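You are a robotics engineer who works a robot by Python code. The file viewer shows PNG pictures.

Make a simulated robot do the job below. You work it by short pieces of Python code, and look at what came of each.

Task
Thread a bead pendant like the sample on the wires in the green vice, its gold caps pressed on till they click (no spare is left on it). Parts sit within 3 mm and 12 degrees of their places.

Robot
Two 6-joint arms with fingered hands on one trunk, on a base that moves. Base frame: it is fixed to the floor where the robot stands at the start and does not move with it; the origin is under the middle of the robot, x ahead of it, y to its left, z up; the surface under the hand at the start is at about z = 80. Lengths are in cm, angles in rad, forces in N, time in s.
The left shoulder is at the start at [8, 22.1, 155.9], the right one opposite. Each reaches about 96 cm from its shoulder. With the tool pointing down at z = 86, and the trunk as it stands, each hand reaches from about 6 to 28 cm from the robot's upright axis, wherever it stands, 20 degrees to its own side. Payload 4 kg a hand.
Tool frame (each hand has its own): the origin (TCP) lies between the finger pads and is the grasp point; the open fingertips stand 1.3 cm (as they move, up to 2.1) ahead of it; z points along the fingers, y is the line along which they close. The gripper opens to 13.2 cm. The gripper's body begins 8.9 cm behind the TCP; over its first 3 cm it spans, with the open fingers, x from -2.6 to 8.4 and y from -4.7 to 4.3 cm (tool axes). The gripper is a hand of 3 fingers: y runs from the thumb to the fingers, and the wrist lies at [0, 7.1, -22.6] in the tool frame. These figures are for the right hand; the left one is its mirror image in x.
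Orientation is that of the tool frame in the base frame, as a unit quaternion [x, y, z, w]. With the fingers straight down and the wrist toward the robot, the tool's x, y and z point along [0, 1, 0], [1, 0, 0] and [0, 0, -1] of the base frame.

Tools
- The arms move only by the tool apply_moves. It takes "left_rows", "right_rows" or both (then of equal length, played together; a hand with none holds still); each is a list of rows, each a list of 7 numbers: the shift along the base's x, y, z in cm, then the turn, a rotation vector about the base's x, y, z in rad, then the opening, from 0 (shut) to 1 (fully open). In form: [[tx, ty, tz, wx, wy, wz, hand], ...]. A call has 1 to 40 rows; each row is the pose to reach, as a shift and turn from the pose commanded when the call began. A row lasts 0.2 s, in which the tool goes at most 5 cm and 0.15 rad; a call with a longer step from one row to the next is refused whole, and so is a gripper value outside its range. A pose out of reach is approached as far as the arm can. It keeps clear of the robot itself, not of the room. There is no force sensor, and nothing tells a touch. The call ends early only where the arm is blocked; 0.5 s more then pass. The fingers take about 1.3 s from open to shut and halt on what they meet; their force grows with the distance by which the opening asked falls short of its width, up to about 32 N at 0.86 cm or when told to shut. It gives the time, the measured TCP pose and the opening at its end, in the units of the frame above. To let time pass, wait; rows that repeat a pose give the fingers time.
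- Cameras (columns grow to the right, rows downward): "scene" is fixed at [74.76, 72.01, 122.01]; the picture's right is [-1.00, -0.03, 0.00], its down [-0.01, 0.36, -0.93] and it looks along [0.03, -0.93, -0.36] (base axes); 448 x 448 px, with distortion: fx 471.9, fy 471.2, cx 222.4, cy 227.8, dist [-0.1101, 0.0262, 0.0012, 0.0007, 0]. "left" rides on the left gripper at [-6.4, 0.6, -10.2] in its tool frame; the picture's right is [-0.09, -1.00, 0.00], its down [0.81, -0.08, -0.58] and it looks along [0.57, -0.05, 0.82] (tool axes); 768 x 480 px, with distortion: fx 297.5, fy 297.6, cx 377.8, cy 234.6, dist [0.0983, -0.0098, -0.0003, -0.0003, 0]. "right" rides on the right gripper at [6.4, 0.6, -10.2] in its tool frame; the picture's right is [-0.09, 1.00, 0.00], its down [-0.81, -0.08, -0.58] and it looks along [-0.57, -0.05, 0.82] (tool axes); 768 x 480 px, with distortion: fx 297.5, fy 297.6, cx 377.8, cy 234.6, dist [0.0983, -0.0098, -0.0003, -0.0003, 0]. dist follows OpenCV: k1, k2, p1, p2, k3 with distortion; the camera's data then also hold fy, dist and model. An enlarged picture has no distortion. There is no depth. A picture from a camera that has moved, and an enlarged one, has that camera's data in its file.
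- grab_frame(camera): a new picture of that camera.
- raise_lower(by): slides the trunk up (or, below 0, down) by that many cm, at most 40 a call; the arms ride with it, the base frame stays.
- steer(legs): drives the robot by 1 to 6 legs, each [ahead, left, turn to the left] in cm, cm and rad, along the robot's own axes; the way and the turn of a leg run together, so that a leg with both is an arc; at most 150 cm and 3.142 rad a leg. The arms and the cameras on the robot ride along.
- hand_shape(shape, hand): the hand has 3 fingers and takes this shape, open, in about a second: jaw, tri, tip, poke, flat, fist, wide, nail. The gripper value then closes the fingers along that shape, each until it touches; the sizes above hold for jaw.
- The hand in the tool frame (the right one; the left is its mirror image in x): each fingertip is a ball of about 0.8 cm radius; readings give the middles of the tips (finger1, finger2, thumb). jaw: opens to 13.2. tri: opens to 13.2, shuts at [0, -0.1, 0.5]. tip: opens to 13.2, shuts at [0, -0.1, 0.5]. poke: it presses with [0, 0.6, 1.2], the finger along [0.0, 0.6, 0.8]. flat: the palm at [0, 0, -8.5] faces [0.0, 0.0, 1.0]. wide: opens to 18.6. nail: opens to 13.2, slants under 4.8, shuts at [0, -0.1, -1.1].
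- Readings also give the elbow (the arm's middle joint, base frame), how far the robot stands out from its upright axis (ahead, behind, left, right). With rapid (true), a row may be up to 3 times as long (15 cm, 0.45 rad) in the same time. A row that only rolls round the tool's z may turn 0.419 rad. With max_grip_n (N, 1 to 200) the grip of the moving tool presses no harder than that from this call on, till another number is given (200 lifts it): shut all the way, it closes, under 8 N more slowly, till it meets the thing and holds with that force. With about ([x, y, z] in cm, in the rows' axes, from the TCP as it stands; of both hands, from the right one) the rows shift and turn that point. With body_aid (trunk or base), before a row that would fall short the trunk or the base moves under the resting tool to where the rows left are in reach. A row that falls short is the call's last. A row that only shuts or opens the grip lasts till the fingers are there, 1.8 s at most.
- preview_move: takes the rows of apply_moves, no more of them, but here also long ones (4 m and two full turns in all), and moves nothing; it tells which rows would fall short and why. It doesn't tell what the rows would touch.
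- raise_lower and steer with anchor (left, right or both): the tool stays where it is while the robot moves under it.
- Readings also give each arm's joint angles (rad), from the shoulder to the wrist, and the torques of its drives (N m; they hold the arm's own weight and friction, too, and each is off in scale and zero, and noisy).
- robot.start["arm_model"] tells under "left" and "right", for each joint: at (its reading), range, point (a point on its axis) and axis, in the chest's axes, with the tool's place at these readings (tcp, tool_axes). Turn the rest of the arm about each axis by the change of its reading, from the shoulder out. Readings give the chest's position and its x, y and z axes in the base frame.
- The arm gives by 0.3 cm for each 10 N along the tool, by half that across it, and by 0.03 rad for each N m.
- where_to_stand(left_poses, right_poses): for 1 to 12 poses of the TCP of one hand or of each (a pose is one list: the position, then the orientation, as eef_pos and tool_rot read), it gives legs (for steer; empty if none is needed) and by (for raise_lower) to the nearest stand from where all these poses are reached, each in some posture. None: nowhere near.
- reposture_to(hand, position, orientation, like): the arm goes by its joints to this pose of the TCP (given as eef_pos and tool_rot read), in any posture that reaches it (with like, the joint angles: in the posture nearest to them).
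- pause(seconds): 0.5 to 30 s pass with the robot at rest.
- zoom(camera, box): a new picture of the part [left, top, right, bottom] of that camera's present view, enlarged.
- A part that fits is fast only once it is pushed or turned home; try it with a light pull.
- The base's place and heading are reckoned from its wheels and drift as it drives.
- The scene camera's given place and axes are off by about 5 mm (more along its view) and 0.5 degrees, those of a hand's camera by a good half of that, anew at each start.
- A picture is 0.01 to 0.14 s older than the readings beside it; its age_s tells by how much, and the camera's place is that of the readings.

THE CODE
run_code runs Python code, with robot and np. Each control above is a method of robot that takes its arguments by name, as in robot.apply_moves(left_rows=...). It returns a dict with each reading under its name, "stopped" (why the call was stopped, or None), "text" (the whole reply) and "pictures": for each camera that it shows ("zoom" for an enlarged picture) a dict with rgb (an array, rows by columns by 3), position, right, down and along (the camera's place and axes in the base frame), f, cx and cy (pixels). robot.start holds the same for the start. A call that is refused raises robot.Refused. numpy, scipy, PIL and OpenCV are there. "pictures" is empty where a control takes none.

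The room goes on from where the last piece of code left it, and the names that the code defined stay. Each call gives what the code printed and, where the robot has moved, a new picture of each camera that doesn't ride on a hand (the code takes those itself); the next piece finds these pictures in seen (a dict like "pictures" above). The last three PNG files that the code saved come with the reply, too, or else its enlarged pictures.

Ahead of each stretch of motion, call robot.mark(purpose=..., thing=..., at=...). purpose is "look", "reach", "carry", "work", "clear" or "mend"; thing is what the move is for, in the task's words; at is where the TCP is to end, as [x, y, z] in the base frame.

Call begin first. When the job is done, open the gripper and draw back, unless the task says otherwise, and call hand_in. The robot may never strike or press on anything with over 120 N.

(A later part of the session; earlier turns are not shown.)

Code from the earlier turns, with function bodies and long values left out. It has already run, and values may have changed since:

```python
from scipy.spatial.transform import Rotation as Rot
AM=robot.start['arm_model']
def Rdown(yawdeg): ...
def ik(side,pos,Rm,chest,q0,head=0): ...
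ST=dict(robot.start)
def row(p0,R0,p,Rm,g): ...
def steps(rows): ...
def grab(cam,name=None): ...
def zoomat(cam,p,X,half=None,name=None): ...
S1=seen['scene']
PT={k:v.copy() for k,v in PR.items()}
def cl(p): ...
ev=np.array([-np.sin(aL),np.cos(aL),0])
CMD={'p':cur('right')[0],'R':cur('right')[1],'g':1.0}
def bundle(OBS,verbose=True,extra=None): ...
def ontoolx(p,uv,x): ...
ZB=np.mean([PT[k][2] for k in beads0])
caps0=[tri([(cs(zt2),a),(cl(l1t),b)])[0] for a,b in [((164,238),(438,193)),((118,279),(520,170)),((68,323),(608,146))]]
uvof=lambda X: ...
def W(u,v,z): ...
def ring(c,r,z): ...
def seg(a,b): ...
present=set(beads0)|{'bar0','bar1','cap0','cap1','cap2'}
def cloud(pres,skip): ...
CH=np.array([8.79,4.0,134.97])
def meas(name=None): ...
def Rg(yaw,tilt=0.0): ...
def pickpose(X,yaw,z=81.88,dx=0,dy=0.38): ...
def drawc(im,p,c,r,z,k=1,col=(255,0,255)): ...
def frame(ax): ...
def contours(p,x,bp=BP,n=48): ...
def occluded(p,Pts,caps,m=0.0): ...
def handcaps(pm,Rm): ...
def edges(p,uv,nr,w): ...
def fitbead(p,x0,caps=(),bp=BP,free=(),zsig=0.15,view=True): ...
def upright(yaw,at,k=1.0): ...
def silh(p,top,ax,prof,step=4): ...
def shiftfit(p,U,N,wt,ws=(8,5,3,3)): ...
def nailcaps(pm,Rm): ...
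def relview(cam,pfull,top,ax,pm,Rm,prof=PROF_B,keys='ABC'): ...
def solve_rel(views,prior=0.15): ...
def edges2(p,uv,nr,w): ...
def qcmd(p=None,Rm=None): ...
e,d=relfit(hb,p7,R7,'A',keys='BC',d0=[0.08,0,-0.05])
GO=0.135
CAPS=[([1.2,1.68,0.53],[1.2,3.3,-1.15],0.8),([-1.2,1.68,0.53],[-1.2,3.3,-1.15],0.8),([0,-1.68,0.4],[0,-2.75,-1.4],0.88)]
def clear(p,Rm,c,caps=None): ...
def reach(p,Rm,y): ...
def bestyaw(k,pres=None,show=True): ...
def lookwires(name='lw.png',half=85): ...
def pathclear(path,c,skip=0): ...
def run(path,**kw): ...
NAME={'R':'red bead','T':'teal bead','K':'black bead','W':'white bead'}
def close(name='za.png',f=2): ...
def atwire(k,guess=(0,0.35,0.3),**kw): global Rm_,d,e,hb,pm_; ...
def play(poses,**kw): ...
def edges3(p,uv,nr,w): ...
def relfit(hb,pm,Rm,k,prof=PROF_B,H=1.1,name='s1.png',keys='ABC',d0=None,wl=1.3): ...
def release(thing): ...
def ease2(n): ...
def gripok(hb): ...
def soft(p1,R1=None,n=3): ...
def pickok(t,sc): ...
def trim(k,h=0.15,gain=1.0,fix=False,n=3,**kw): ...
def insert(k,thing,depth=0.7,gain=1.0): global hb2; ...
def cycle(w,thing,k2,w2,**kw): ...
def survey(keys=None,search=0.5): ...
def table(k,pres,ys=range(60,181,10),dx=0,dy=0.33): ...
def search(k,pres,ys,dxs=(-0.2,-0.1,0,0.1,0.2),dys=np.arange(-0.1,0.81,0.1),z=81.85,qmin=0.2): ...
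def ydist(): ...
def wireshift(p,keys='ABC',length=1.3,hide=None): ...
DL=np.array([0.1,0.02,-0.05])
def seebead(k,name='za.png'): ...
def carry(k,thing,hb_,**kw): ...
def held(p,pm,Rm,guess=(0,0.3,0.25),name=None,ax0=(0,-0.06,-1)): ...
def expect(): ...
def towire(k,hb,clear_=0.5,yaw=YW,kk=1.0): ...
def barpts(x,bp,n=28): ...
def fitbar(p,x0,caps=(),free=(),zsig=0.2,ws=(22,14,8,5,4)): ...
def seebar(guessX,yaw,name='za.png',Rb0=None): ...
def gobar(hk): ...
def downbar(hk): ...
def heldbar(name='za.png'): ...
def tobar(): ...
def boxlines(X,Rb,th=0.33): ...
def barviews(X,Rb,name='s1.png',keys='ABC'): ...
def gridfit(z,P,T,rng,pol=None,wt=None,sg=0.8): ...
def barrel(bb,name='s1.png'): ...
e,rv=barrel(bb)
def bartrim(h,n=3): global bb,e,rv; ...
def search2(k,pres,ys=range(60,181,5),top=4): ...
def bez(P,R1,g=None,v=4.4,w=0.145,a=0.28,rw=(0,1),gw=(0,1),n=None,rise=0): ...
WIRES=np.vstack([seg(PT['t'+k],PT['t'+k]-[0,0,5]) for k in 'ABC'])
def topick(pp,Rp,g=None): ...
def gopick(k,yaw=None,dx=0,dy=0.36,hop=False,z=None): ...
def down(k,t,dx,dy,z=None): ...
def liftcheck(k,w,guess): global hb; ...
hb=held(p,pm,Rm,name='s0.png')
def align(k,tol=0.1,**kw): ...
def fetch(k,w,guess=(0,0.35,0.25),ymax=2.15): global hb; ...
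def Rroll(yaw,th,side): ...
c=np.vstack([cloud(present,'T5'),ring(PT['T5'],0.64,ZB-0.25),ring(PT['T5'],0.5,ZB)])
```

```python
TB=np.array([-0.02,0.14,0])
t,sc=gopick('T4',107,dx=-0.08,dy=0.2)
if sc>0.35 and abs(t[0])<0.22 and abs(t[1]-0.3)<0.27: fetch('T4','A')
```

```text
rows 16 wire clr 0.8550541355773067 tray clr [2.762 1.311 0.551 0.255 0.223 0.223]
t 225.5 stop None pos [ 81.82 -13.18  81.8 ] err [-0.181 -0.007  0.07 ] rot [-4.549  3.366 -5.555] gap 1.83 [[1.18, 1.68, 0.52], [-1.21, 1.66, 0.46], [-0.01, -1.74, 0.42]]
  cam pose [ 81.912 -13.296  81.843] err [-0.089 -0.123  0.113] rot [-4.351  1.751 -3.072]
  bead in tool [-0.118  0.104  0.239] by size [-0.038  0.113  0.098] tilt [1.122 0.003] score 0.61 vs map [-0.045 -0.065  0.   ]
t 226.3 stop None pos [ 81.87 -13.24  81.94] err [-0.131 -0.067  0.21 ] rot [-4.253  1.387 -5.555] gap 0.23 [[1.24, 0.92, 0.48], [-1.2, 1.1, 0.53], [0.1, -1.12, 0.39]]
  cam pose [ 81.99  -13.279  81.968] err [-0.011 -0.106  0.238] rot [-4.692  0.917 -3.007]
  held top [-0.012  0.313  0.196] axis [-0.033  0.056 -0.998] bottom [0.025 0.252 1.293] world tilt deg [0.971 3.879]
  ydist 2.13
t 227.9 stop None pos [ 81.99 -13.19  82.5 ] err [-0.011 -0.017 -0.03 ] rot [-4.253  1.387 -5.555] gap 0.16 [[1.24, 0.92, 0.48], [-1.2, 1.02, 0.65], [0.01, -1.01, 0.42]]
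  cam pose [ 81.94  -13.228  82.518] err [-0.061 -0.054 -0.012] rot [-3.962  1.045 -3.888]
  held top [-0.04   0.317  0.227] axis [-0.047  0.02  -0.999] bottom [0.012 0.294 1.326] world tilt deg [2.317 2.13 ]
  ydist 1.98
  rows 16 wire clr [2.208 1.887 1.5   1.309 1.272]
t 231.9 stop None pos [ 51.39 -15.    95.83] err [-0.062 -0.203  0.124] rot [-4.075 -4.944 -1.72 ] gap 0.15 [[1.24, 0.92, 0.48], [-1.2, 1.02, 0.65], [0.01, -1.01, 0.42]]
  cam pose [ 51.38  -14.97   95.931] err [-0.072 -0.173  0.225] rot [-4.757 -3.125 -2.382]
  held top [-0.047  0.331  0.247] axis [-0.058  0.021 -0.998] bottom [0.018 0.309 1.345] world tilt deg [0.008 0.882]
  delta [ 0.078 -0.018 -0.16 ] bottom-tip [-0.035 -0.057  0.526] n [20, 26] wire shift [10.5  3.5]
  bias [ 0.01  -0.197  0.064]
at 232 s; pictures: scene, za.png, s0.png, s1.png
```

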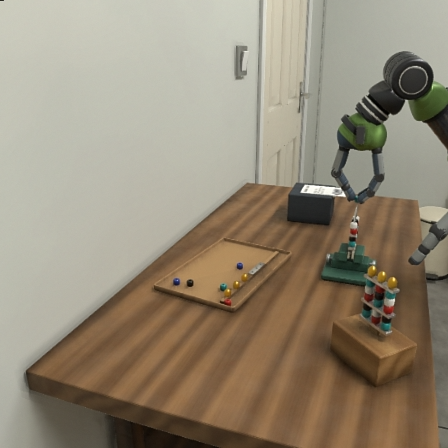

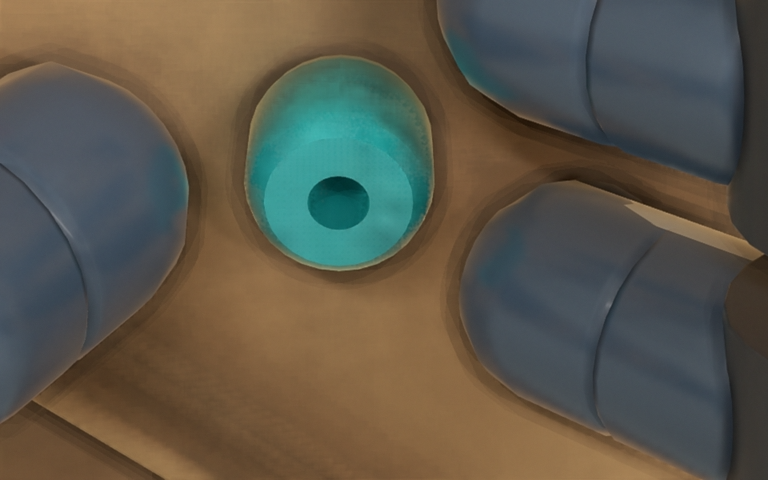

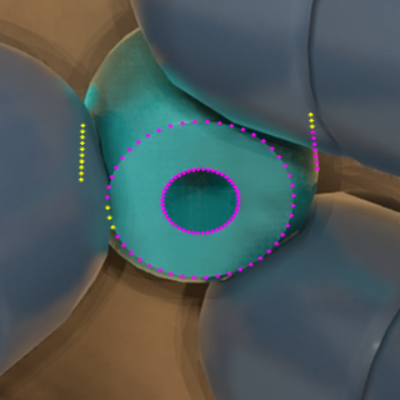

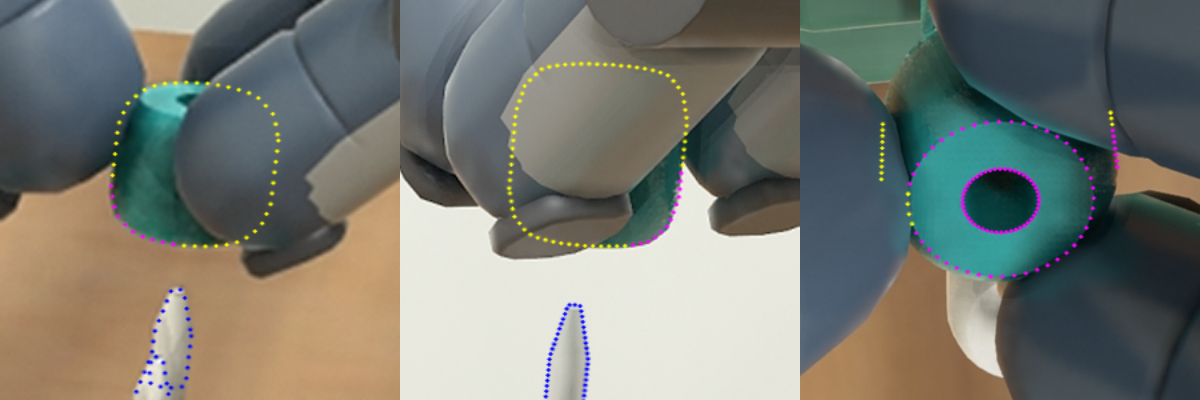

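```python
cycle('A','teal bead',None,None)
R5_=Rroll(58,-0.16,1); pp=np.r_[(PT['T5']+TB)[:2],81.4]-R5_@[0.55,0.03,0.46]+[0,0,1.4]; c=CMD['p']
path=bez([c+[0,0,3],c+[0,0,5.5],pp+[-4,-2,6],pp+[0,0,5],pp+[0,0,3],pp],R5_,g=GO,rw=(0.15,0.92),v=4.2,w=0.145)
rows=[row(CMD['p'],CMD['R'],*q) for q in path]; print(len(rows),steps(rows),robot.preview_move(right_rows=rows)['text'])
print(pathclear(path,WIRES).min(),pathclear(path,cloud(present,None))[-9:])
q=np.array(ST['right_joint angles'])
for p_,R_,_ in path[::2]: q,e_,pts=ik('right',p_,R_,CH,q); print(p_,q,round(e_,2),pts[3])
```

```text
t 232.8 stop None pos [ 51.28 -14.95  95.37] err [-0.198 -0.182  0.06 ] rot [-4.075 -4.944 -1.72 ] gap 0.15 [[1.24, 0.92, 0.48], [-1.2, 1.02, 0.65], [0.01, -1.01, 0.42]]
  cam pose [ 51.478 -15.011  95.445] err [ 0.    -0.243  0.135] rot [-4.807 -4.794 -2.643]
  held top [-0.048  0.331  0.249] axis [-0.058  0.033 -0.998] bottom [0.016 0.295 1.346] world tilt deg [-0.788  1.08 ]
  delta [-0.01   0.072 -0.155] bottom-tip [-0.009 -0.011  0.042] n [19, 25] wire shift [10.75  4.  ]
  bias [-0.003 -0.177 -0.022]
  asked [0.025 0.029] got [0.026 0.046]
t 234.0 stop None pos [ 51.3  -14.79  94.55] err [-0.17  -0.015 -0.018] rot [-4.075 -4.944 -1.72 ] gap 0.15 [[1.24, 0.92, 0.48], [-1.2, 1.02, 0.65], [0.01, -1.01, 0.42]]
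  cam pose [ 51.4   -14.902  94.611] err [-0.071 -0.127  0.043] rot [-3.972 -5.13  -2.391]
  held top [-0.049  0.331  0.251] axis [-0.053  0.036 -0.998] bottom [0.01  0.292 1.348] world tilt deg [-1.025  0.829]
  moved in grip 0.0 ok True
t 235.1 stop None pos [ 51.29 -14.8   94.53] err [-0.18  -0.025 -0.038] rot [-6.843 -4.453 -3.324] gap 1.56 [[1.24, 1.54, 0.52], [-1.18, 1.73, 0.66], [-0.04, -1.84, 0.43]]
28 (np.float64(2.009515237783838), np.float64(0.13954560528056034)) right hand would fall short: row 16, 17, 18, 19 (row 16: joint 5 at its end (1 is at the shoulder); short by 0.6 cm and 0.07 rad; another posture of the arm reaches the last pose; with body_aid the robot looks for a place from which the rows are in reach)
right fingertips at the last pose, as now bent (base frame): [[77.0, -2.4, 82.8], [79.1, -3.6, 83.0], [76.2, -5.9, 82.8]]
0.7646247120649299 [2.36  1.848 1.494 1.165 0.959 0.843 0.785 0.76  0.756]
[ 51.471 -14.775  94.768] [-0.151 -0.076  0.     2.378 -0.255 -1.666 -2.763] 0.0 [ 17.264 -17.929  97.34 ]
[ 51.95  -14.587  96.211] [-0.155 -0.035  0.     2.387 -0.259 -1.715 -2.773] 0.0 [ 18.786 -17.688  97.415]
[ 54.847 -13.446  96.419] [-0.176  0.044  0.     2.304 -0.271 -1.714 -2.757] 0.0 [ 21.686 -17.12   97.739]
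[ 58.473 -12.006  95.466] [-0.236  0.128  0.     2.16  -0.451 -1.734 -2.495] 0.0 [ 24.662 -16.07   98.342]
[ 62.015 -10.588  94.206] [-0.278  0.219  0.     1.992 -0.596 -1.781 -2.223] 0.0 [ 27.728 -14.812  99.28 ]
[65.503 -9.181 92.79 ] [-0.306  0.319  0.     1.8   -0.693 -1.85  -1.944] 0.0 [ 30.992 -13.442 100.661]
[68.941 -7.782 91.247] [-0.32   0.432  0.     1.579 -0.733 -1.928 -1.649] 0.0 [ 34.477 -12.046 102.61 ]
[72.213 -6.434 89.596] [-0.325  0.555  0.     1.328 -0.709 -1.992 -1.337] 0.0 [ 38.094 -10.726 105.231]
[74.737 -5.377 88.051] [-0.323  0.672  0.     1.078 -0.638 -2.007 -1.057] 0.21 [ 41.259  -9.715 108.134]
[76.393 -4.667 86.555] [-0.32   0.77   0.     0.863 -0.558 -1.995 -0.832] 0.0 [ 43.646  -8.994 110.834]
[77.078 -4.364 85.108] [-0.319  0.823  0.     0.722 -0.52  -1.943 -0.735] 0.0 [ 44.84   -8.627 112.411]
[77.184 -4.314 84.076] [-0.319  0.839  0.     0.662 -0.512 -1.904 -0.712] 0.0 [ 45.172  -8.509 112.888]
[77.191 -4.311 83.529] [-0.32   0.846  0.     0.633 -0.509 -1.884 -0.7  ] 0.0 [ 45.315  -8.461 113.098]
[77.191 -4.311 83.343] [-0.32   0.848  0.     0.622 -0.507 -1.878 -0.696] 0.0 [ 45.366  -8.444 113.174]
at 235 s; pictures: scene, s1.png, lw.png
```

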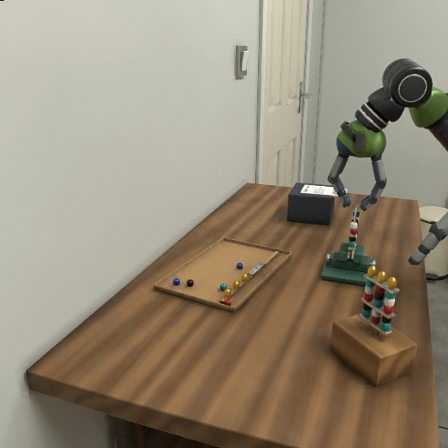

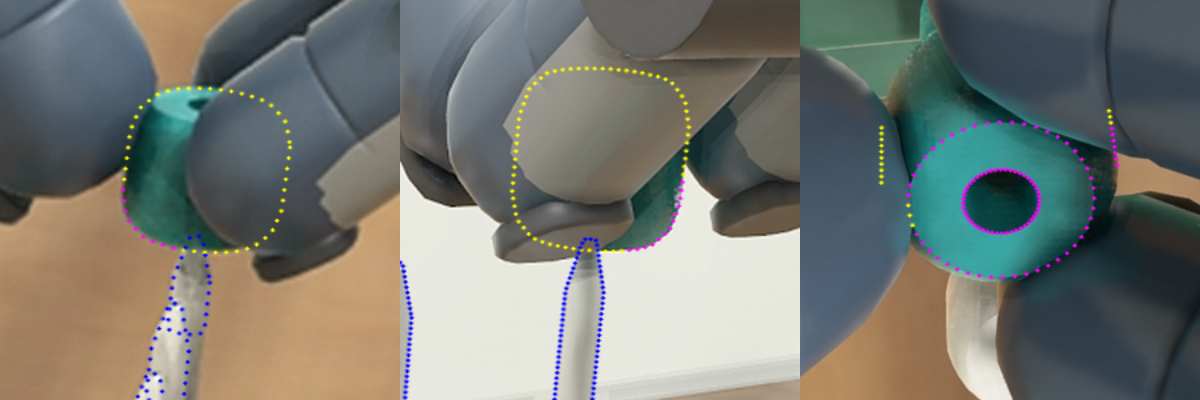

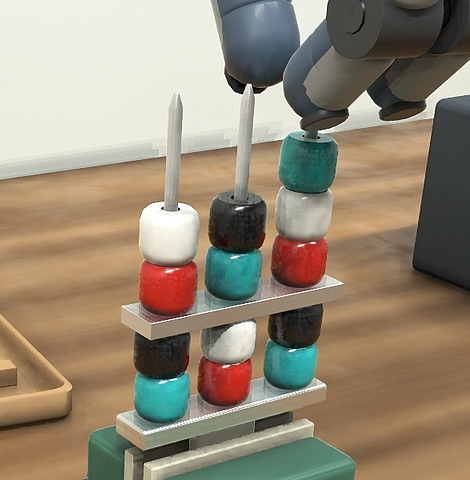

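```python
import inspect
sp=grab('scene','sc.png')
z=zoomat('scene',S1,W(-5,-2,81.3),half=55,name='za.png')
lookwires()
print({k:np.round(PT[k],2) for k in ['T5','R4','H4','H3','H5']}, [np.round(uvof(c),2) for c in caps0], CAPS)
print(ST['right_joint angles'], AM['right']['range'])
```

```text
{'T5': array([76.84, -4.14, 81.6 ]), 'R4': array([75.93,  1.58, 81.6 ]), 'H4': array([ 70.53, -11.43,  81.58]), 'H3': array([ 69.66, -13.11,  81.57]), 'H5': array([71.39, -9.75, 81.58])} [array([-8.66, -1.06]), array([-5.3 , -1.05]), array([-1.89, -1.05])] [([1.2, 1.68, 0.53], [1.2, 3.3, -1.15], 0.8), ([-1.2, 1.68, 0.53], [-1.2, 3.3, -1.15], 0.8), ([0, -1.68, 0.4], [0, -2.75, -1.4], 0.88)]
[-0.155, -0.089, 0.0, 2.391, -0.265, -1.658, -2.759] [[-1.8675, 1.8675], [-1.15192, 2.16421], [0.0, 0.0], [0.03491, 2.56563], [-2.86234, 2.86234], [-2.00713, 2.00713], [-3.00197, 3.00197]]
at 235 s; pictures: sc.png, za.png, lw.png
```

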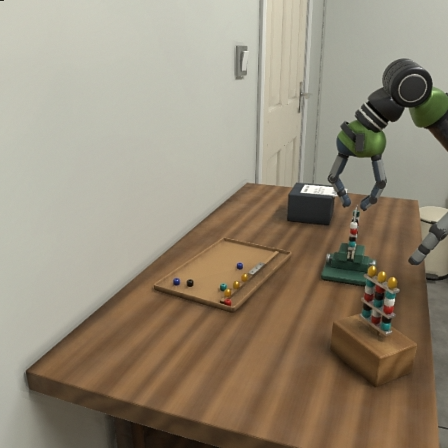

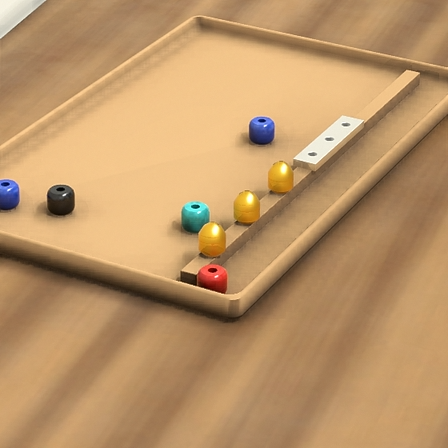

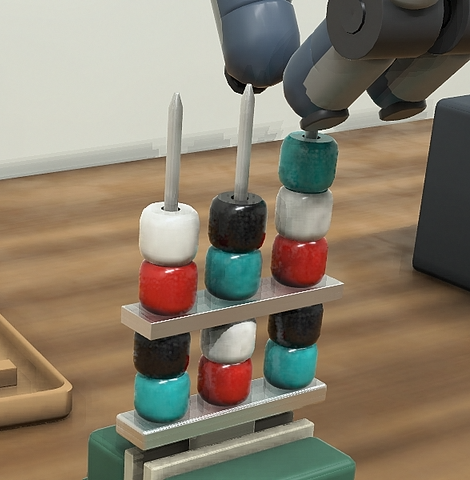

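```python
R5_=Rroll(58,-0.16,1); pp0=np.r_[(PT['T5']+TB)[:2],81.4]-R5_@[0.55,0.03,0.46]
f=np.array(ST['right_fingertips']); print(f)
for t in f: X=pp0+R5_@t; print(np.round(uvof(X),2),round(X[2],2))
print('clear',clear(pp0,R5_,cloud(present,'T5')), 'bead',clear(pp0,R5_,ring(PT['T5'],0.64,81.3)))
q0=np.array([0.3,0.2,0,0.7,0.3,-1.8,-1.0])
print('CH',CH, ST['chest position'])
for h in (0,1.4,3,5,8,12):
    o=[]
    for y in (45,50,58,65,72,80,90):
        q,err,_=ik('right',pp0+[0,0,h],Rroll(y,-0.16,1),CH,q0); o.append((y,round(err,2),round(q[3],2),round(q[5],2)))
    print(h,o)
for y in (35,40,45,50,58,65):
    p,Rm=pickpose(PT['T5'],y,81.85,dy=0.33); q,err,_=ik('right',p,Rm,CH,q0); print(y,round(clear(p,Rm,cloud(present,'T5')),2),round(err,2),np.round(q,2))
```

```text
[[ 1.24  1.54  0.52]
 [-1.18  1.73  0.66]
 [-0.04 -1.84  0.43]]
[-2.99 -2.79] 81.34
[-3.   -5.21] 81.57
[-6.47 -3.78] 81.39
clear 0.3449621502398854 bead 0.15525576524054518
CH [  8.79   4.   134.97] [8.61, 3.93, 134.9]
0 [(45, np.float64(0.21), np.float64(0.21), np.float64(-1.76)), (50, np.float64(0.0), np.float64(0.35), np.float64(-1.8)), (58, np.float64(0.0), np.float64(0.53), np.float64(-1.82)), (65, np.float64(0.0), np.float64(0.63), np.float64(-1.8)), (72, np.float64(0.0), np.float64(0.72), np.float64(-1.77)), (80, np.float64(0.0), np.float64(0.8), np.float64(-1.73)), (90, np.float64(0.0), np.float64(0.89), np.float64(-1.65))]
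1.4 [(45, np.float64(0.0), np.float64(0.4), np.float64(-1.87)), (50, np.float64(0.0), np.float64(0.5), np.float64(-1.89)), (58, np.float64(0.0), np.float64(0.62), np.float64(-1.88)), (65, np.float64(0.0), np.float64(0.71), np.float64(-1.85)), (72, np.float64(0.0), np.float64(0.78), np.float64(-1.82)), (80, np.float64(0.0), np.float64(0.86), np.float64(-1.76)), (90, np.float64(0.0), np.float64(0.94), np.float64(-1.69))]
3 [(45, np.float64(0.0), np.float64(0.53), np.float64(-1.96)), (50, np.float64(0.0), np.float64(0.61), np.float64(-1.95)), (58, np.float64(0.0), np.float64(0.7), np.float64(-1.93)), (65, np.float64(0.0), np.float64(0.78), np.float64(-1.9)), (72, np.float64(0.0), np.float64(0.84), np.float64(-1.86)), (80, np.float64(0.0), np.float64(0.91), np.float64(-1.81)), (90, np.float64(0.0), np.float64(0.99), np.float64(-1.73))]
5 [(45, np.float64(0.39), np.float64(0.58), np.float64(-2.01)), (50, np.float64(0.26), np.float64(0.67), np.float64(-2.01)), (58, np.float64(0.0), np.float64(0.78), np.float64(-1.99)), (65, np.float64(0.0), np.float64(0.85), np.float64(-1.95)), (72, np.float64(0.0), np.float64(0.91), np.float64(-1.91)), (80, np.float64(0.0), np.float64(0.97), np.float64(-1.85)), (90, np.float64(0.0), np.float64(1.05), np.float64(-1.77))]
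8 [(45, np.float64(1.74), np.float64(0.47), np.float64(-2.01)), (50, np.float64(1.76), np.float64(0.57), np.float64(-2.01)), (58, np.float64(1.37), np.float64(0.75), np.float64(-2.01)), (65, np.float64(0.51), np.float64(0.91), np.float64(-2.01)), (72, np.float64(0.0), np.float64(0.99), np.float64(-1.98)), (80, np.float64(0.0), np.float64(1.05), np.float64(-1.92)), (90, np.float64(0.0), np.float64(1.12), np.float64(-1.84))]
12 [(45, np.float64(3.03), np.float64(0.29), np.float64(-2.01)), (50, np.float64(3.29), np.float64(0.38), np.float64(-2.01)), (58, np.float64(3.36), np.float64(0.6), np.float64(-2.01)), (65, np.float64(2.72), np.float64(0.85), np.float64(-2.01)), (72, np.float64(1.5), np.float64(1.02), np.float64(-2.01)), (80, np.float64(0.0), np.float64(1.13), np.float64(-2.0)), (90, np.float64(0.0), np.float64(1.2), np.float64(-1.92))]
35 0.08 2.32 [-0.26  1.04  0.    0.21 -0.23 -1.87 -0.35]
40 0.24 2.16 [-0.27  1.04  0.    0.21 -0.28 -1.85 -0.42]
45 0.35 1.97 [-0.28  1.04  0.    0.21 -0.33 -1.83 -0.5 ]
50 0.21 1.75 [-0.29  1.04  0.    0.21 -0.38 -1.81 -0.57]
58 -0.0 1.35 [-0.3   1.04  0.    0.21 -0.44 -1.77 -0.69]
65 -0.17 0.93 [-0.31  1.03  0.    0.21 -0.5  -1.72 -0.78]
at 235 s; pictures: none, as the robot has not moved
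```

```python
pp=pp0+[0,0,1.4]
def pv(path):
    rows=[row(CMD['p'],CMD['R'],*q) for q in path]; print(len(path),np.round(steps(rows),3),robot.preview_move(right_rows=rows)['text'][:300])
c=CMD['p']+[0,0,1.3]
for hs,rw in [((10,5,2.5),(0.1,0.95)),((12,6,3),(0.1,0.97)),((9,4.5,2.5),(0.1,0.93))]:
    path=bez([c+[0,0,2.5],c+[3,1,5],pp+[0,0,hs[0]],pp+[0,0,hs[1]],pp+[0,0,hs[2]],pp],R5_,g=GO,rw=rw,v=4.2,w=0.145,rise=1.3); pv(path)
    print(np.round(pathclear(path,WIRES)[:8],2),np.round(pathclear(path,cloud(present,None))[-6:],2))
```

```text
25 [2.412 0.142] right hand would fall short: row 15, 16 (row 15: joint 5 at its end (1 is at the shoulder); short by 1.7 cm and 0.105 rad; another posture of the arm reaches the last pose; with body_aid the robot looks for a place from which the rows are in reach)
right fingertips at the last pose, as now bent (bas
[0.77 0.89 1.37 2.   2.51 3.12 4.07 5.62] [1.4  1.07 0.89 0.8  0.76 0.76]
24 [2.565 0.144] every row is in reach
right fingertips at the last pose, as now bent (base frame): [[77.0, -2.4, 82.8], [79.1, -3.6, 83.0], [76.2, -5.9, 82.8]]
[0.77 0.91 1.44 2.1  2.81 3.64 4.79 6.64] [1.51 1.12 0.91 0.8  0.76 0.76]
26 [2.299 0.139] right hand would fall short: row 14, 15, 16, 17, 18, 19 (row 14: joint 5 at its end (1 is at the shoulder); short by 1.0 cm and 0.07 rad; another posture of the arm reaches the last pose; with body_aid the robot looks for a place from which the rows are in reach)
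right fingertips at the last pose, a
[0.77 0.87 1.31 1.94 2.33 2.81 3.65 4.95] [1.32 1.03 0.87 0.79 0.76 0.76]
at 235 s; pictures: scene
```

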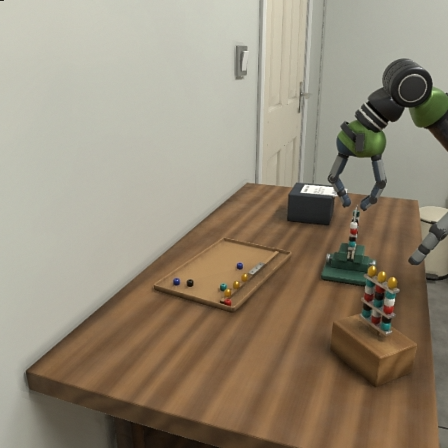

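```python
path=bez([c+[0,0,2.5],c+[3,1,4],pp+[0,0,11],pp+[0,0,6],pp+[0,0,3],pp],R5_,g=GO,rw=(0.16,0.98),v=4.2,w=0.14,rise=1.3); pv(path)
q=np.array(ST['right_joint angles']); js=[]
for p_,R_,g_ in path: q,err,_=ik('right',p_,R_,CH,q); js.append(q[5])
print(np.round(js,2)); wc=pathclear(path,WIRES); tc=pathclear(path,cloud(present,None)); print(wc.min(),np.round(tc[-6:],2))
assert min(js)>-1.99 and wc.min()>0.5 and tc.min()>0.5
robot.mark(purpose='reach',thing='teal bead',at=pp0.tolist()); run(path)
t,sc=seebead('T5'); print(t, ST['right_fingertips'])
zoomat('scene',S1,PT['T5'],half=37,name='zb.png')
```

```text
27 [2.248 0.136] every row is in reach
right fingertips at the last pose, as now bent (base frame): [[77.0, -2.4, 82.8], [79.1, -3.6, 83.0], [76.2, -5.9, 82.8]]
[-1.67 -1.69 -1.73 -1.75 -1.75 -1.76 -1.78 -1.79 -1.81 -1.84 -1.87 -1.9  -1.93 -1.95 -1.96 -1.97 -1.96 -1.95 -1.94 -1.93 -1.92 -1.91 -1.9  -1.89 -1.88 -1.88
 -1.88]
0.7662129978507801 [1.25 1.   0.86 0.79 0.76 0.76]
t 241.1 stop None pos [77.15 -4.31 83.27] err [-0.041  0.001 -0.062] rot [-6.411  8.127 -6.948] gap 1.6 [[1.19, 1.7, 0.43], [-1.18, 1.73, 0.66], [-0.04, -1.84, 0.43]]
  cam pose [77.124 -4.365 83.253] err [-0.067 -0.053 -0.078] rot [-5.831  6.835 -6.107]
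  bead in tool [ 0.673 -0.049  1.569] by size [ 0.772 -0.031  1.343] tilt [ 0.722 -0.642] score 0.56 vs map [-0.065  0.055  0.   ]
[ 0.722 -0.04   1.456] [[1.19, 1.7, 0.43], [-1.18, 1.73, 0.66], [-0.04, -1.84, 0.43]]
at 241 s; pictures: scene, za.png, zb.png
```

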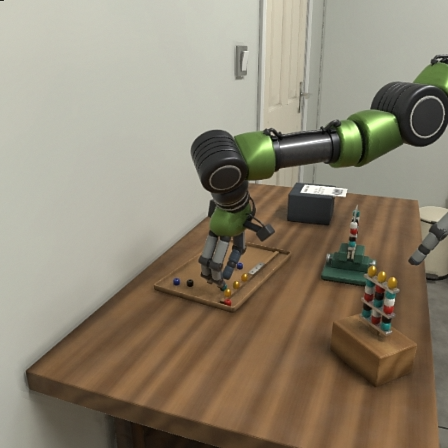

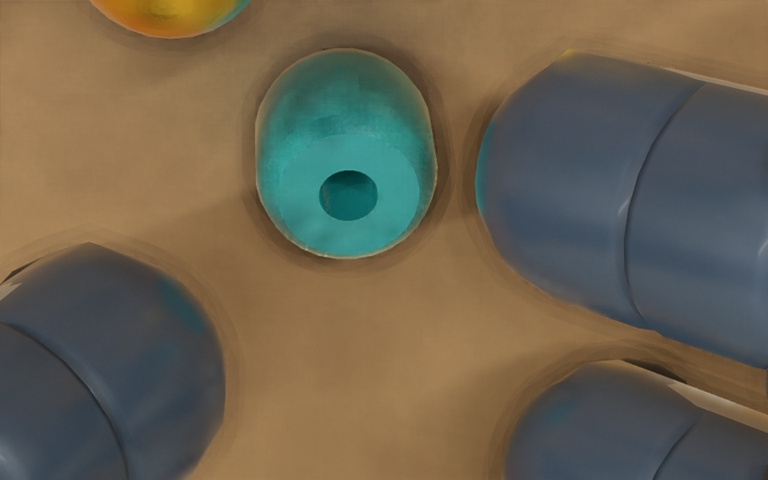

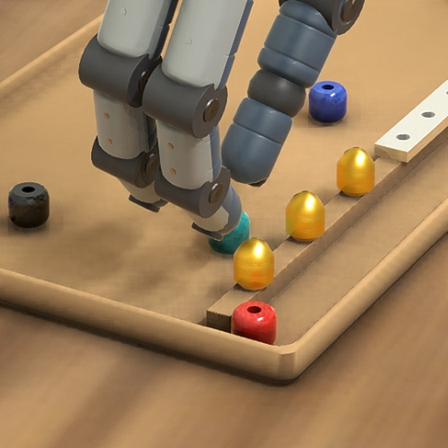

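```python
p,pm,Rm=meas(); X=pm+Rm@np.array([0.68,-0.045,1.55]); 
new=np.r_[X[:2],81.4]-Rm@[0.55,0.0,0.46]; tg=CMD['p']+(new-pm); tg[2]=pp0[2]+0.03; print(tg,pp0)
print('clr',clear(new,Rm,cloud(present,'T5')),clear(new,Rm,ring(X,0.64,81.3)))
play(soft(tg,n=4)); t,sc=seebead('T5'); zoomat('scene',S1,PT['T5'],half=25,name='zb.png')
p,pm,Rm=meas(); print([np.round(pm+Rm@f,2) for f in np.array(ST['right_fingertips'])])
```

```text
cam pose [77.124 -4.365 83.253] err [-0.067 -0.053 -0.078] rot [-5.831  6.835 -6.107]
[77.223 -4.308 81.962] [77.191 -4.311 81.932]
clr 0.35629471749785857 0.2587432930407717
t 242.5 stop None pos [77.04 -4.29 82.05] err [-0.183  0.018  0.088] rot [-8.875  6.761 -7.13 ] gap 1.83 [[1.19, 1.7, 0.43], [-1.18, 1.73, 0.66], [0.03, -1.78, 0.41]]
  cam pose [77.02  -4.375 81.959] err [-0.203 -0.067 -0.003] rot [-6.66   8.075 -6.59 ]
  bead in tool [0.508 0.027 0.287] by size [0.546 0.03  0.214] tilt [ 0.424 -0.46 ] score 0.58 vs map [-0.185  0.055  0.   ]
  cam pose [77.02  -4.375 81.959] err [-0.203 -0.067 -0.003] rot [-6.66   8.075 -6.59 ]
[array([76.99, -2.32, 81.46]), array([79.02, -3.56, 81.57]), array([76.11, -5.88, 81.45])]
at 243 s; pictures: scene, za.png, zb.png
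```

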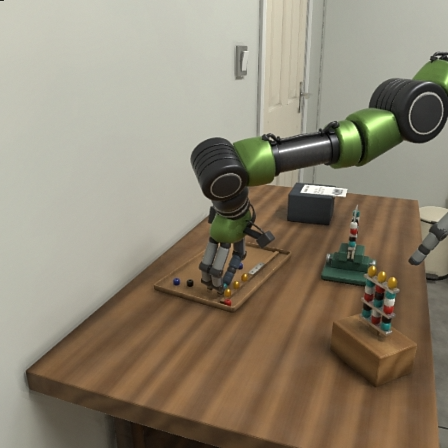

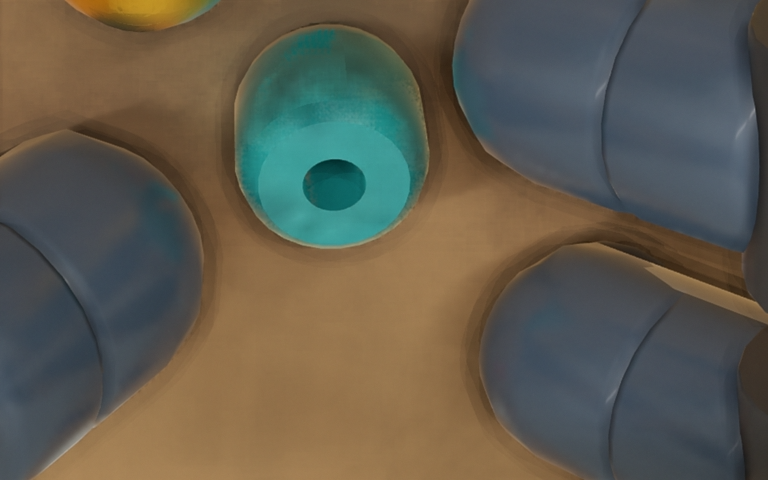

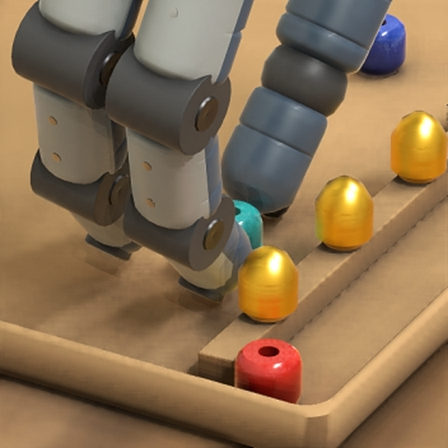

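```python
play([(CMD['p']-[0,0,0.07],CMD['R'],GO),(CMD['p']-[0,0,0.07],CMD['R'],0.0)],max_grip_n=2); p,pm,Rm=meas(); hb=held(p,pm,Rm,(0.55,0,0.28),name='za.png',ax0=tuple(Rm.T@[0,0,1.])); print(ydist())
zoomat('scene',S1,PT['T5'],half=25,name='zb.png')
for (u,v) in [(-6.5,-4.9),(-7.5,-4.9),(-8.5,-4.6)]:
  for y in (65,75,85,95):
    p_,R_=pickpose(W(u,v,81.6),y,81.85,dy=0.33); q,err,_=ik('right',p_,R_,CH,q0); print(u,v,y,round(clear(p_,R_,cloud(present,'T5')),2),round(err,2),np.round(q[[3,5]],2))
```

```text
t 243.8 stop None pos [77.13 -4.32 82.02] err [-0.093 -0.012  0.128] rot [-3.946  9.494 -6.765] gap 0.35 [[1.11, 1.13, 0.48], [-1.23, 0.6, 0.5], [0.01, -1.29, 0.4]]
  cam pose [77.04  -4.309 81.968] err [-0.183 -0.     0.076] rot [-4.888  7.053 -6.557]
  held top [ 0.46  -0.031  0.28 ] axis [-0.142  0.073 -0.987] bottom [ 0.617 -0.11   1.366] world tilt deg [0.452 0.609]
2.1550000000000002
-6.5 -4.9 65 1.2 0.79 [ 0.21 -1.71]
-6.5 -4.9 75 0.91 0.1 [ 0.21 -1.64]
-6.5 -4.9 85 0.54 0.0 [ 0.51 -1.67]
-6.5 -4.9 95 0.19 0.0 [ 0.66 -1.62]
-7.5 -4.9 65 1.17 0.3 [ 0.21 -1.71]
-7.5 -4.9 75 0.79 0.0 [ 0.45 -1.73]
-7.5 -4.9 85 0.45 0.0 [ 0.61 -1.7 ]
-7.5 -4.9 95 0.26 0.0 [ 0.74 -1.64]
-8.5 -4.6 65 1.0 0.0 [ 0.43 -1.81]
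-8.5 -4.6 75 0.68 0.0 [ 0.59 -1.79]
-8.5 -4.6 85 0.51 0.0 [ 0.71 -1.73]
-8.5 -4.6 95 0.4 0.0 [ 0.82 -1.67]
at 244 s; pictures: scene, za.png, zb.png
```

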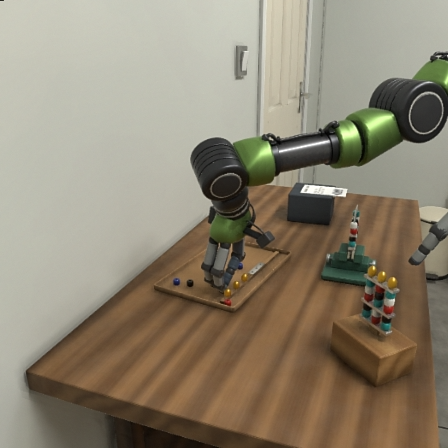

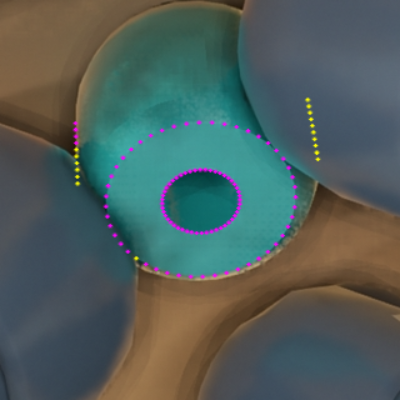

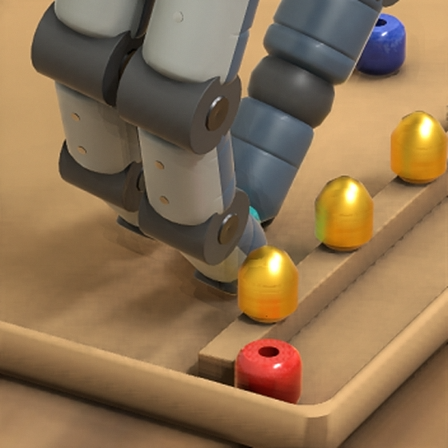

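```python
Xt=W(-8.5,-4.65,81.6); R1=Rroll(80,-0.16,1); p1=Xt-R1@hb['top']; p1[2]=CMD['p'][2]+0.04
c=CMD['p']; path=bez([c+(p1-c)*0.3+0.5*np.r_[-ev[:2],0]+[0,0,0.1],p1+[0,0,0.1],p1],R1,g=0.0,rw=(0.15,1.0),n=9); pv(path)
print(np.round(pathclear(path,cloud(present,'T5')),2))
robot.mark(purpose='carry',thing='teal bead',at=p1.tolist()); run(path)
p,pm,Rm=meas(); hb=held(p,pm,Rm,hb['top'],name='za.png',ax0=tuple(Rm.T@[0,0,1.])); print(ydist(), pm+Rm@hb['top'])
zoomat('scene',S1,Xt,half=25,name='zb.png')
```

```text
9 [0.731 0.083] every row is in reach
right fingertips at the last pose, as now bent (base frame): [[75.6, -6.9, 81.4], [77.8, -7.9, 81.7], [76.3, -9.5, 81.5]]
[0.4  0.6  0.87 0.91 0.69 0.63 0.65 0.69 0.7 ]
t 245.9 stop None pos [76.38 -8.07 82.05] err [-0.199  0.102  0.118] rot [ -3.588   2.88  -10.456] gap 0.35 [[1.27, 1.03, 0.59], [-1.2, 0.66, 0.51], [-0.06, -1.29, 0.36]]
  cam pose [76.456 -8.168 82.044] err [-0.123  0.005  0.112] rot [-2.608  5.769 -8.21 ]
  held top [0.442 0.056 0.278] axis [-0.153  0.044 -0.987] bottom [0.611 0.007 1.364] world tilt deg [ 0.58  -1.252]
2.135 [76.077 -8.021 81.711]
at 246 s; pictures: scene, za.png, zb.png
```

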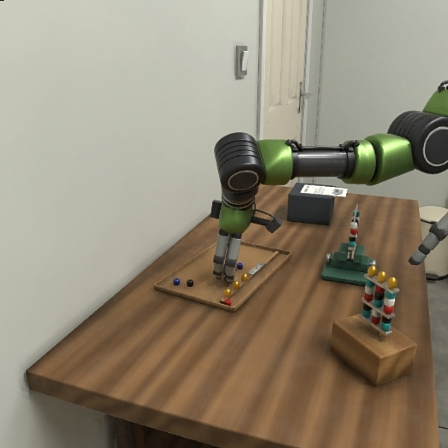

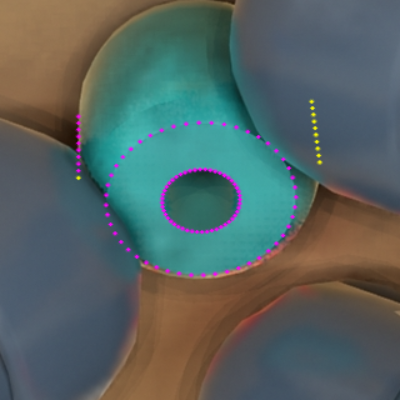

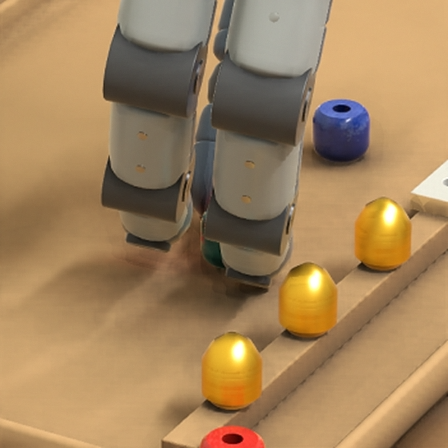

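```python
Xb=CMD['p']+CMD['R']@hb['top']; Xm=pm+Rm@hb['top']; PT['T5']=np.r_[Xm[:2],81.6]
pp,Rp=pickpose(Xb,80,81.74,0,0.36); robot.mark(purpose='reach',thing='teal bead',at=pp.tolist())
play([(CMD['p']-[0,0,0.07],CMD['R'],0.0),(CMD['p']-[0,0,0.07],CMD['R'],GO)])
play(soft(pp,Rp,n=4)); t,sc=seebead('T5'); print(t,sc,pickok(t,sc))
zoomat('scene',S1,Xt,half=25,name='zb.png')
```

```text
t 247.6 stop None pos [76.35 -8.26 81.94] err [-0.229 -0.088  0.078] rot [ -7.559   3.228 -10.757] gap 1.98 [[1.25, 1.68, 0.52], [-1.2, 1.58, 0.53], [0.0, -1.75, 0.29]]
t 249.0 stop None pos [76.01 -8.42 81.87] err [-0.128 -0.037  0.13 ] rot [-7.62   4.681 -7.692] gap 1.8 [[1.22, 1.54, 0.49], [-1.2, 1.58, 0.53], [0.01, -1.77, 0.37]]
  cam pose [75.988 -8.429 81.828] err [-0.149 -0.047  0.088] rot [-3.977  6.288 -9.142]
  bead in tool [0.007 0.389 0.226] by size [0.089 0.392 0.077] tilt [ 0.993 -0.406] score 0.59 vs map [-0.025 -0.025  0.   ]
[0.048 0.391 0.152] 0.592976450920105 True
at 249 s; pictures: scene, za.png, zb.png
```

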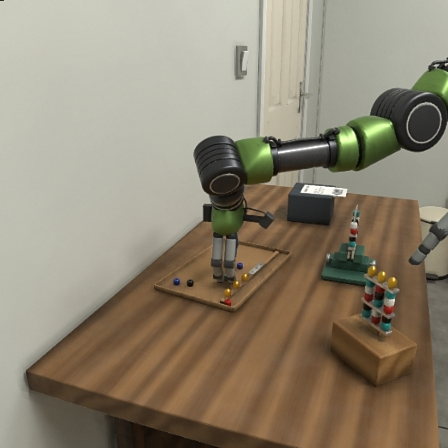

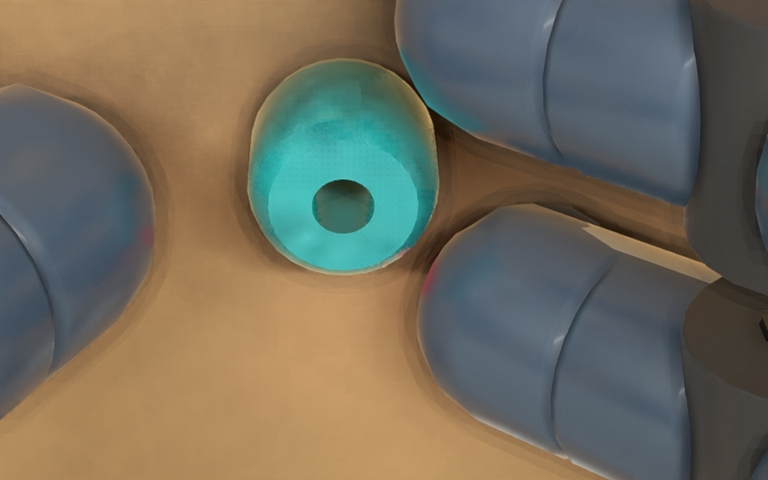

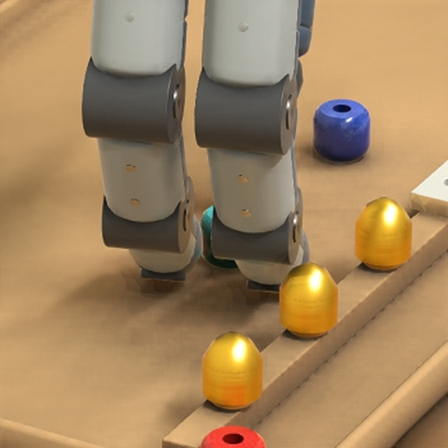

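```python
ok=fetch('T5','C'); print(ok)
```

```text
t 249.9 stop None pos [75.99 -8.49 81.99] err [-0.148 -0.107  0.25 ] rot [-7.619  4.681 -9.683] gap 0.38 [[1.17, 1.01, 0.42], [-1.21, 1.05, 0.53], [0.05, -1.03, 0.44]]
  cam pose [76.051 -8.532 81.8  ] err [-0.087 -0.15   0.06 ] rot [-7.007  6.924 -9.497]
  held top [0.049 0.283 0.15 ] axis [-0.016 -0.059 -0.998] bottom [0.067 0.347 1.248] world tilt deg [ 0.706 -3.084]
  ydist 2.06
t 251.3 stop None pos [75.94 -8.45 82.43] err [-0.198 -0.067 -0.11 ] rot [-3.635  4.332 -9.683] gap 0.45 [[1.17, 1.01, 0.42], [-1.21, 1.05, 0.53], [0.05, -1.03, 0.44]]
  cam pose [76.106 -8.59  82.463] err [-0.032 -0.208 -0.077] rot [-3.062  3.567 -9.176]
  held top [0.062 0.309 0.106] axis [-0.028 -0.073 -0.997] bottom [0.092 0.389 1.202] world tilt deg [ 0.998 -4.262]
  ydist 2.06
  rows 19 wire clr [1.794 1.471 1.273 1.191 1.176]
t 255.3 stop None pos [ 52.44 -11.24  95.55] err [-0.144 -0.136 -0.044] rot [-1.676 -2.043 -4.919] gap 0.45 [[1.17, 1.01, 0.42], [-1.21, 1.05, 0.53], [0.01, -0.98, 0.34]]
  cam pose [ 52.495 -11.187  95.624] err [-0.089 -0.083  0.029] rot [ 0.458 -2.453 -3.488]
  held top [0.    0.318 0.196] axis [-0.022 -0.063 -0.998] bottom [0.025 0.388 1.294] world tilt deg [-0.815 -0.144]
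  delta [ 0.074 -0.055 -0.085] bottom-tip [-0.082  0.048  0.314] n [17, 32] wire shift [11.  -0.5]
  bias [-0.012 -0.136 -0.057]
True
at 255 s; pictures: scene, s0.png, s1.png
```

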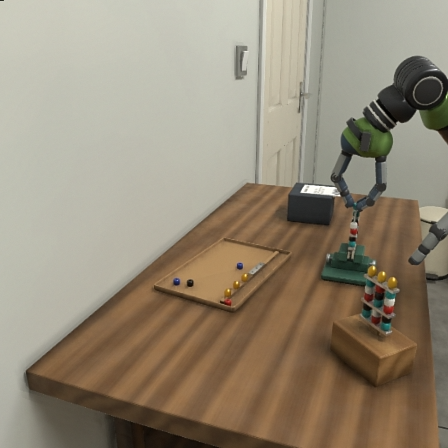

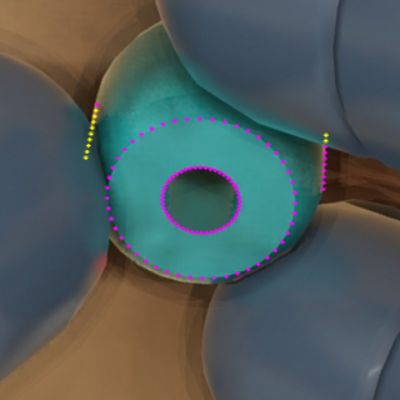

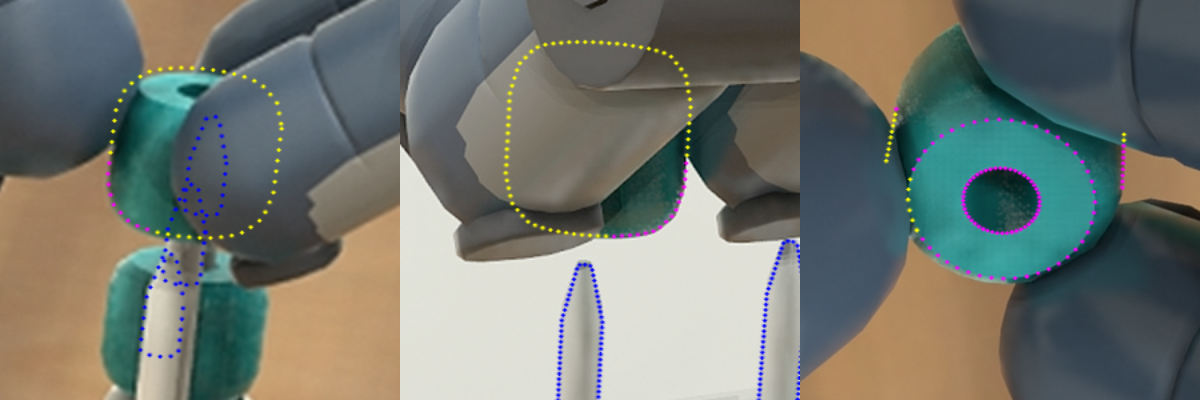

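```python
cycle('C','teal bead',None,None)
```

```text
t 256.0 stop None pos [ 52.47 -11.17  95.38] err [-0.14 -0.01 -0.03] rot [-0.505 -3.664 -4.875] gap 0.45 [[1.17, 1.01, 0.42], [-1.21, 1.05, 0.53], [0.01, -0.98, 0.34]]
  cam pose [ 52.496 -11.291  95.398] err [-0.115 -0.131 -0.012] rot [ 0.13  -1.316 -3.838]
  held top [-0.     0.317  0.197] axis [-0.019 -0.067 -0.998] bottom [0.021 0.391 1.294] world tilt deg [-0.558 -0.355]
  delta [0.138 0.018 0.005] bottom-tip [-0.021  0.021  0.179] n [15, 33] wire shift [11.25  1.5 ]
  bias [ 0.026 -0.112 -0.007]
  asked [ 0.026 -0.056] got [ 0.061 -0.027]
t 257.1 stop None pos [ 52.49 -11.34  94.5 ] err [-0.104 -0.163 -0.031] rot [-1.676 -2.043 -4.919] gap 0.45 [[1.17, 1.01, 0.42], [-1.21, 1.05, 0.53], [0.01, -0.98, 0.34]]
  cam pose [ 52.517 -11.323  94.651] err [-0.076 -0.146  0.119] rot [-0.087 -2.554 -3.701]
  held top [0.004 0.309 0.187] axis [ 0.005 -0.098 -0.995] bottom [-0.002  0.417  1.282] world tilt deg [ 0.594 -2.211]
  moved in grip 0.009 ok True
t 258.3 stop None pos [ 52.48 -11.36  94.48] err [-0.114 -0.183 -0.051] rot [-1.676 -2.043 -4.919] gap 1.79 [[1.18, 1.73, 0.48], [-1.14, 1.62, 0.47], [0.03, -1.8, 0.34]]
at 258 s; pictures: scene, s1.png, lw.png
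```

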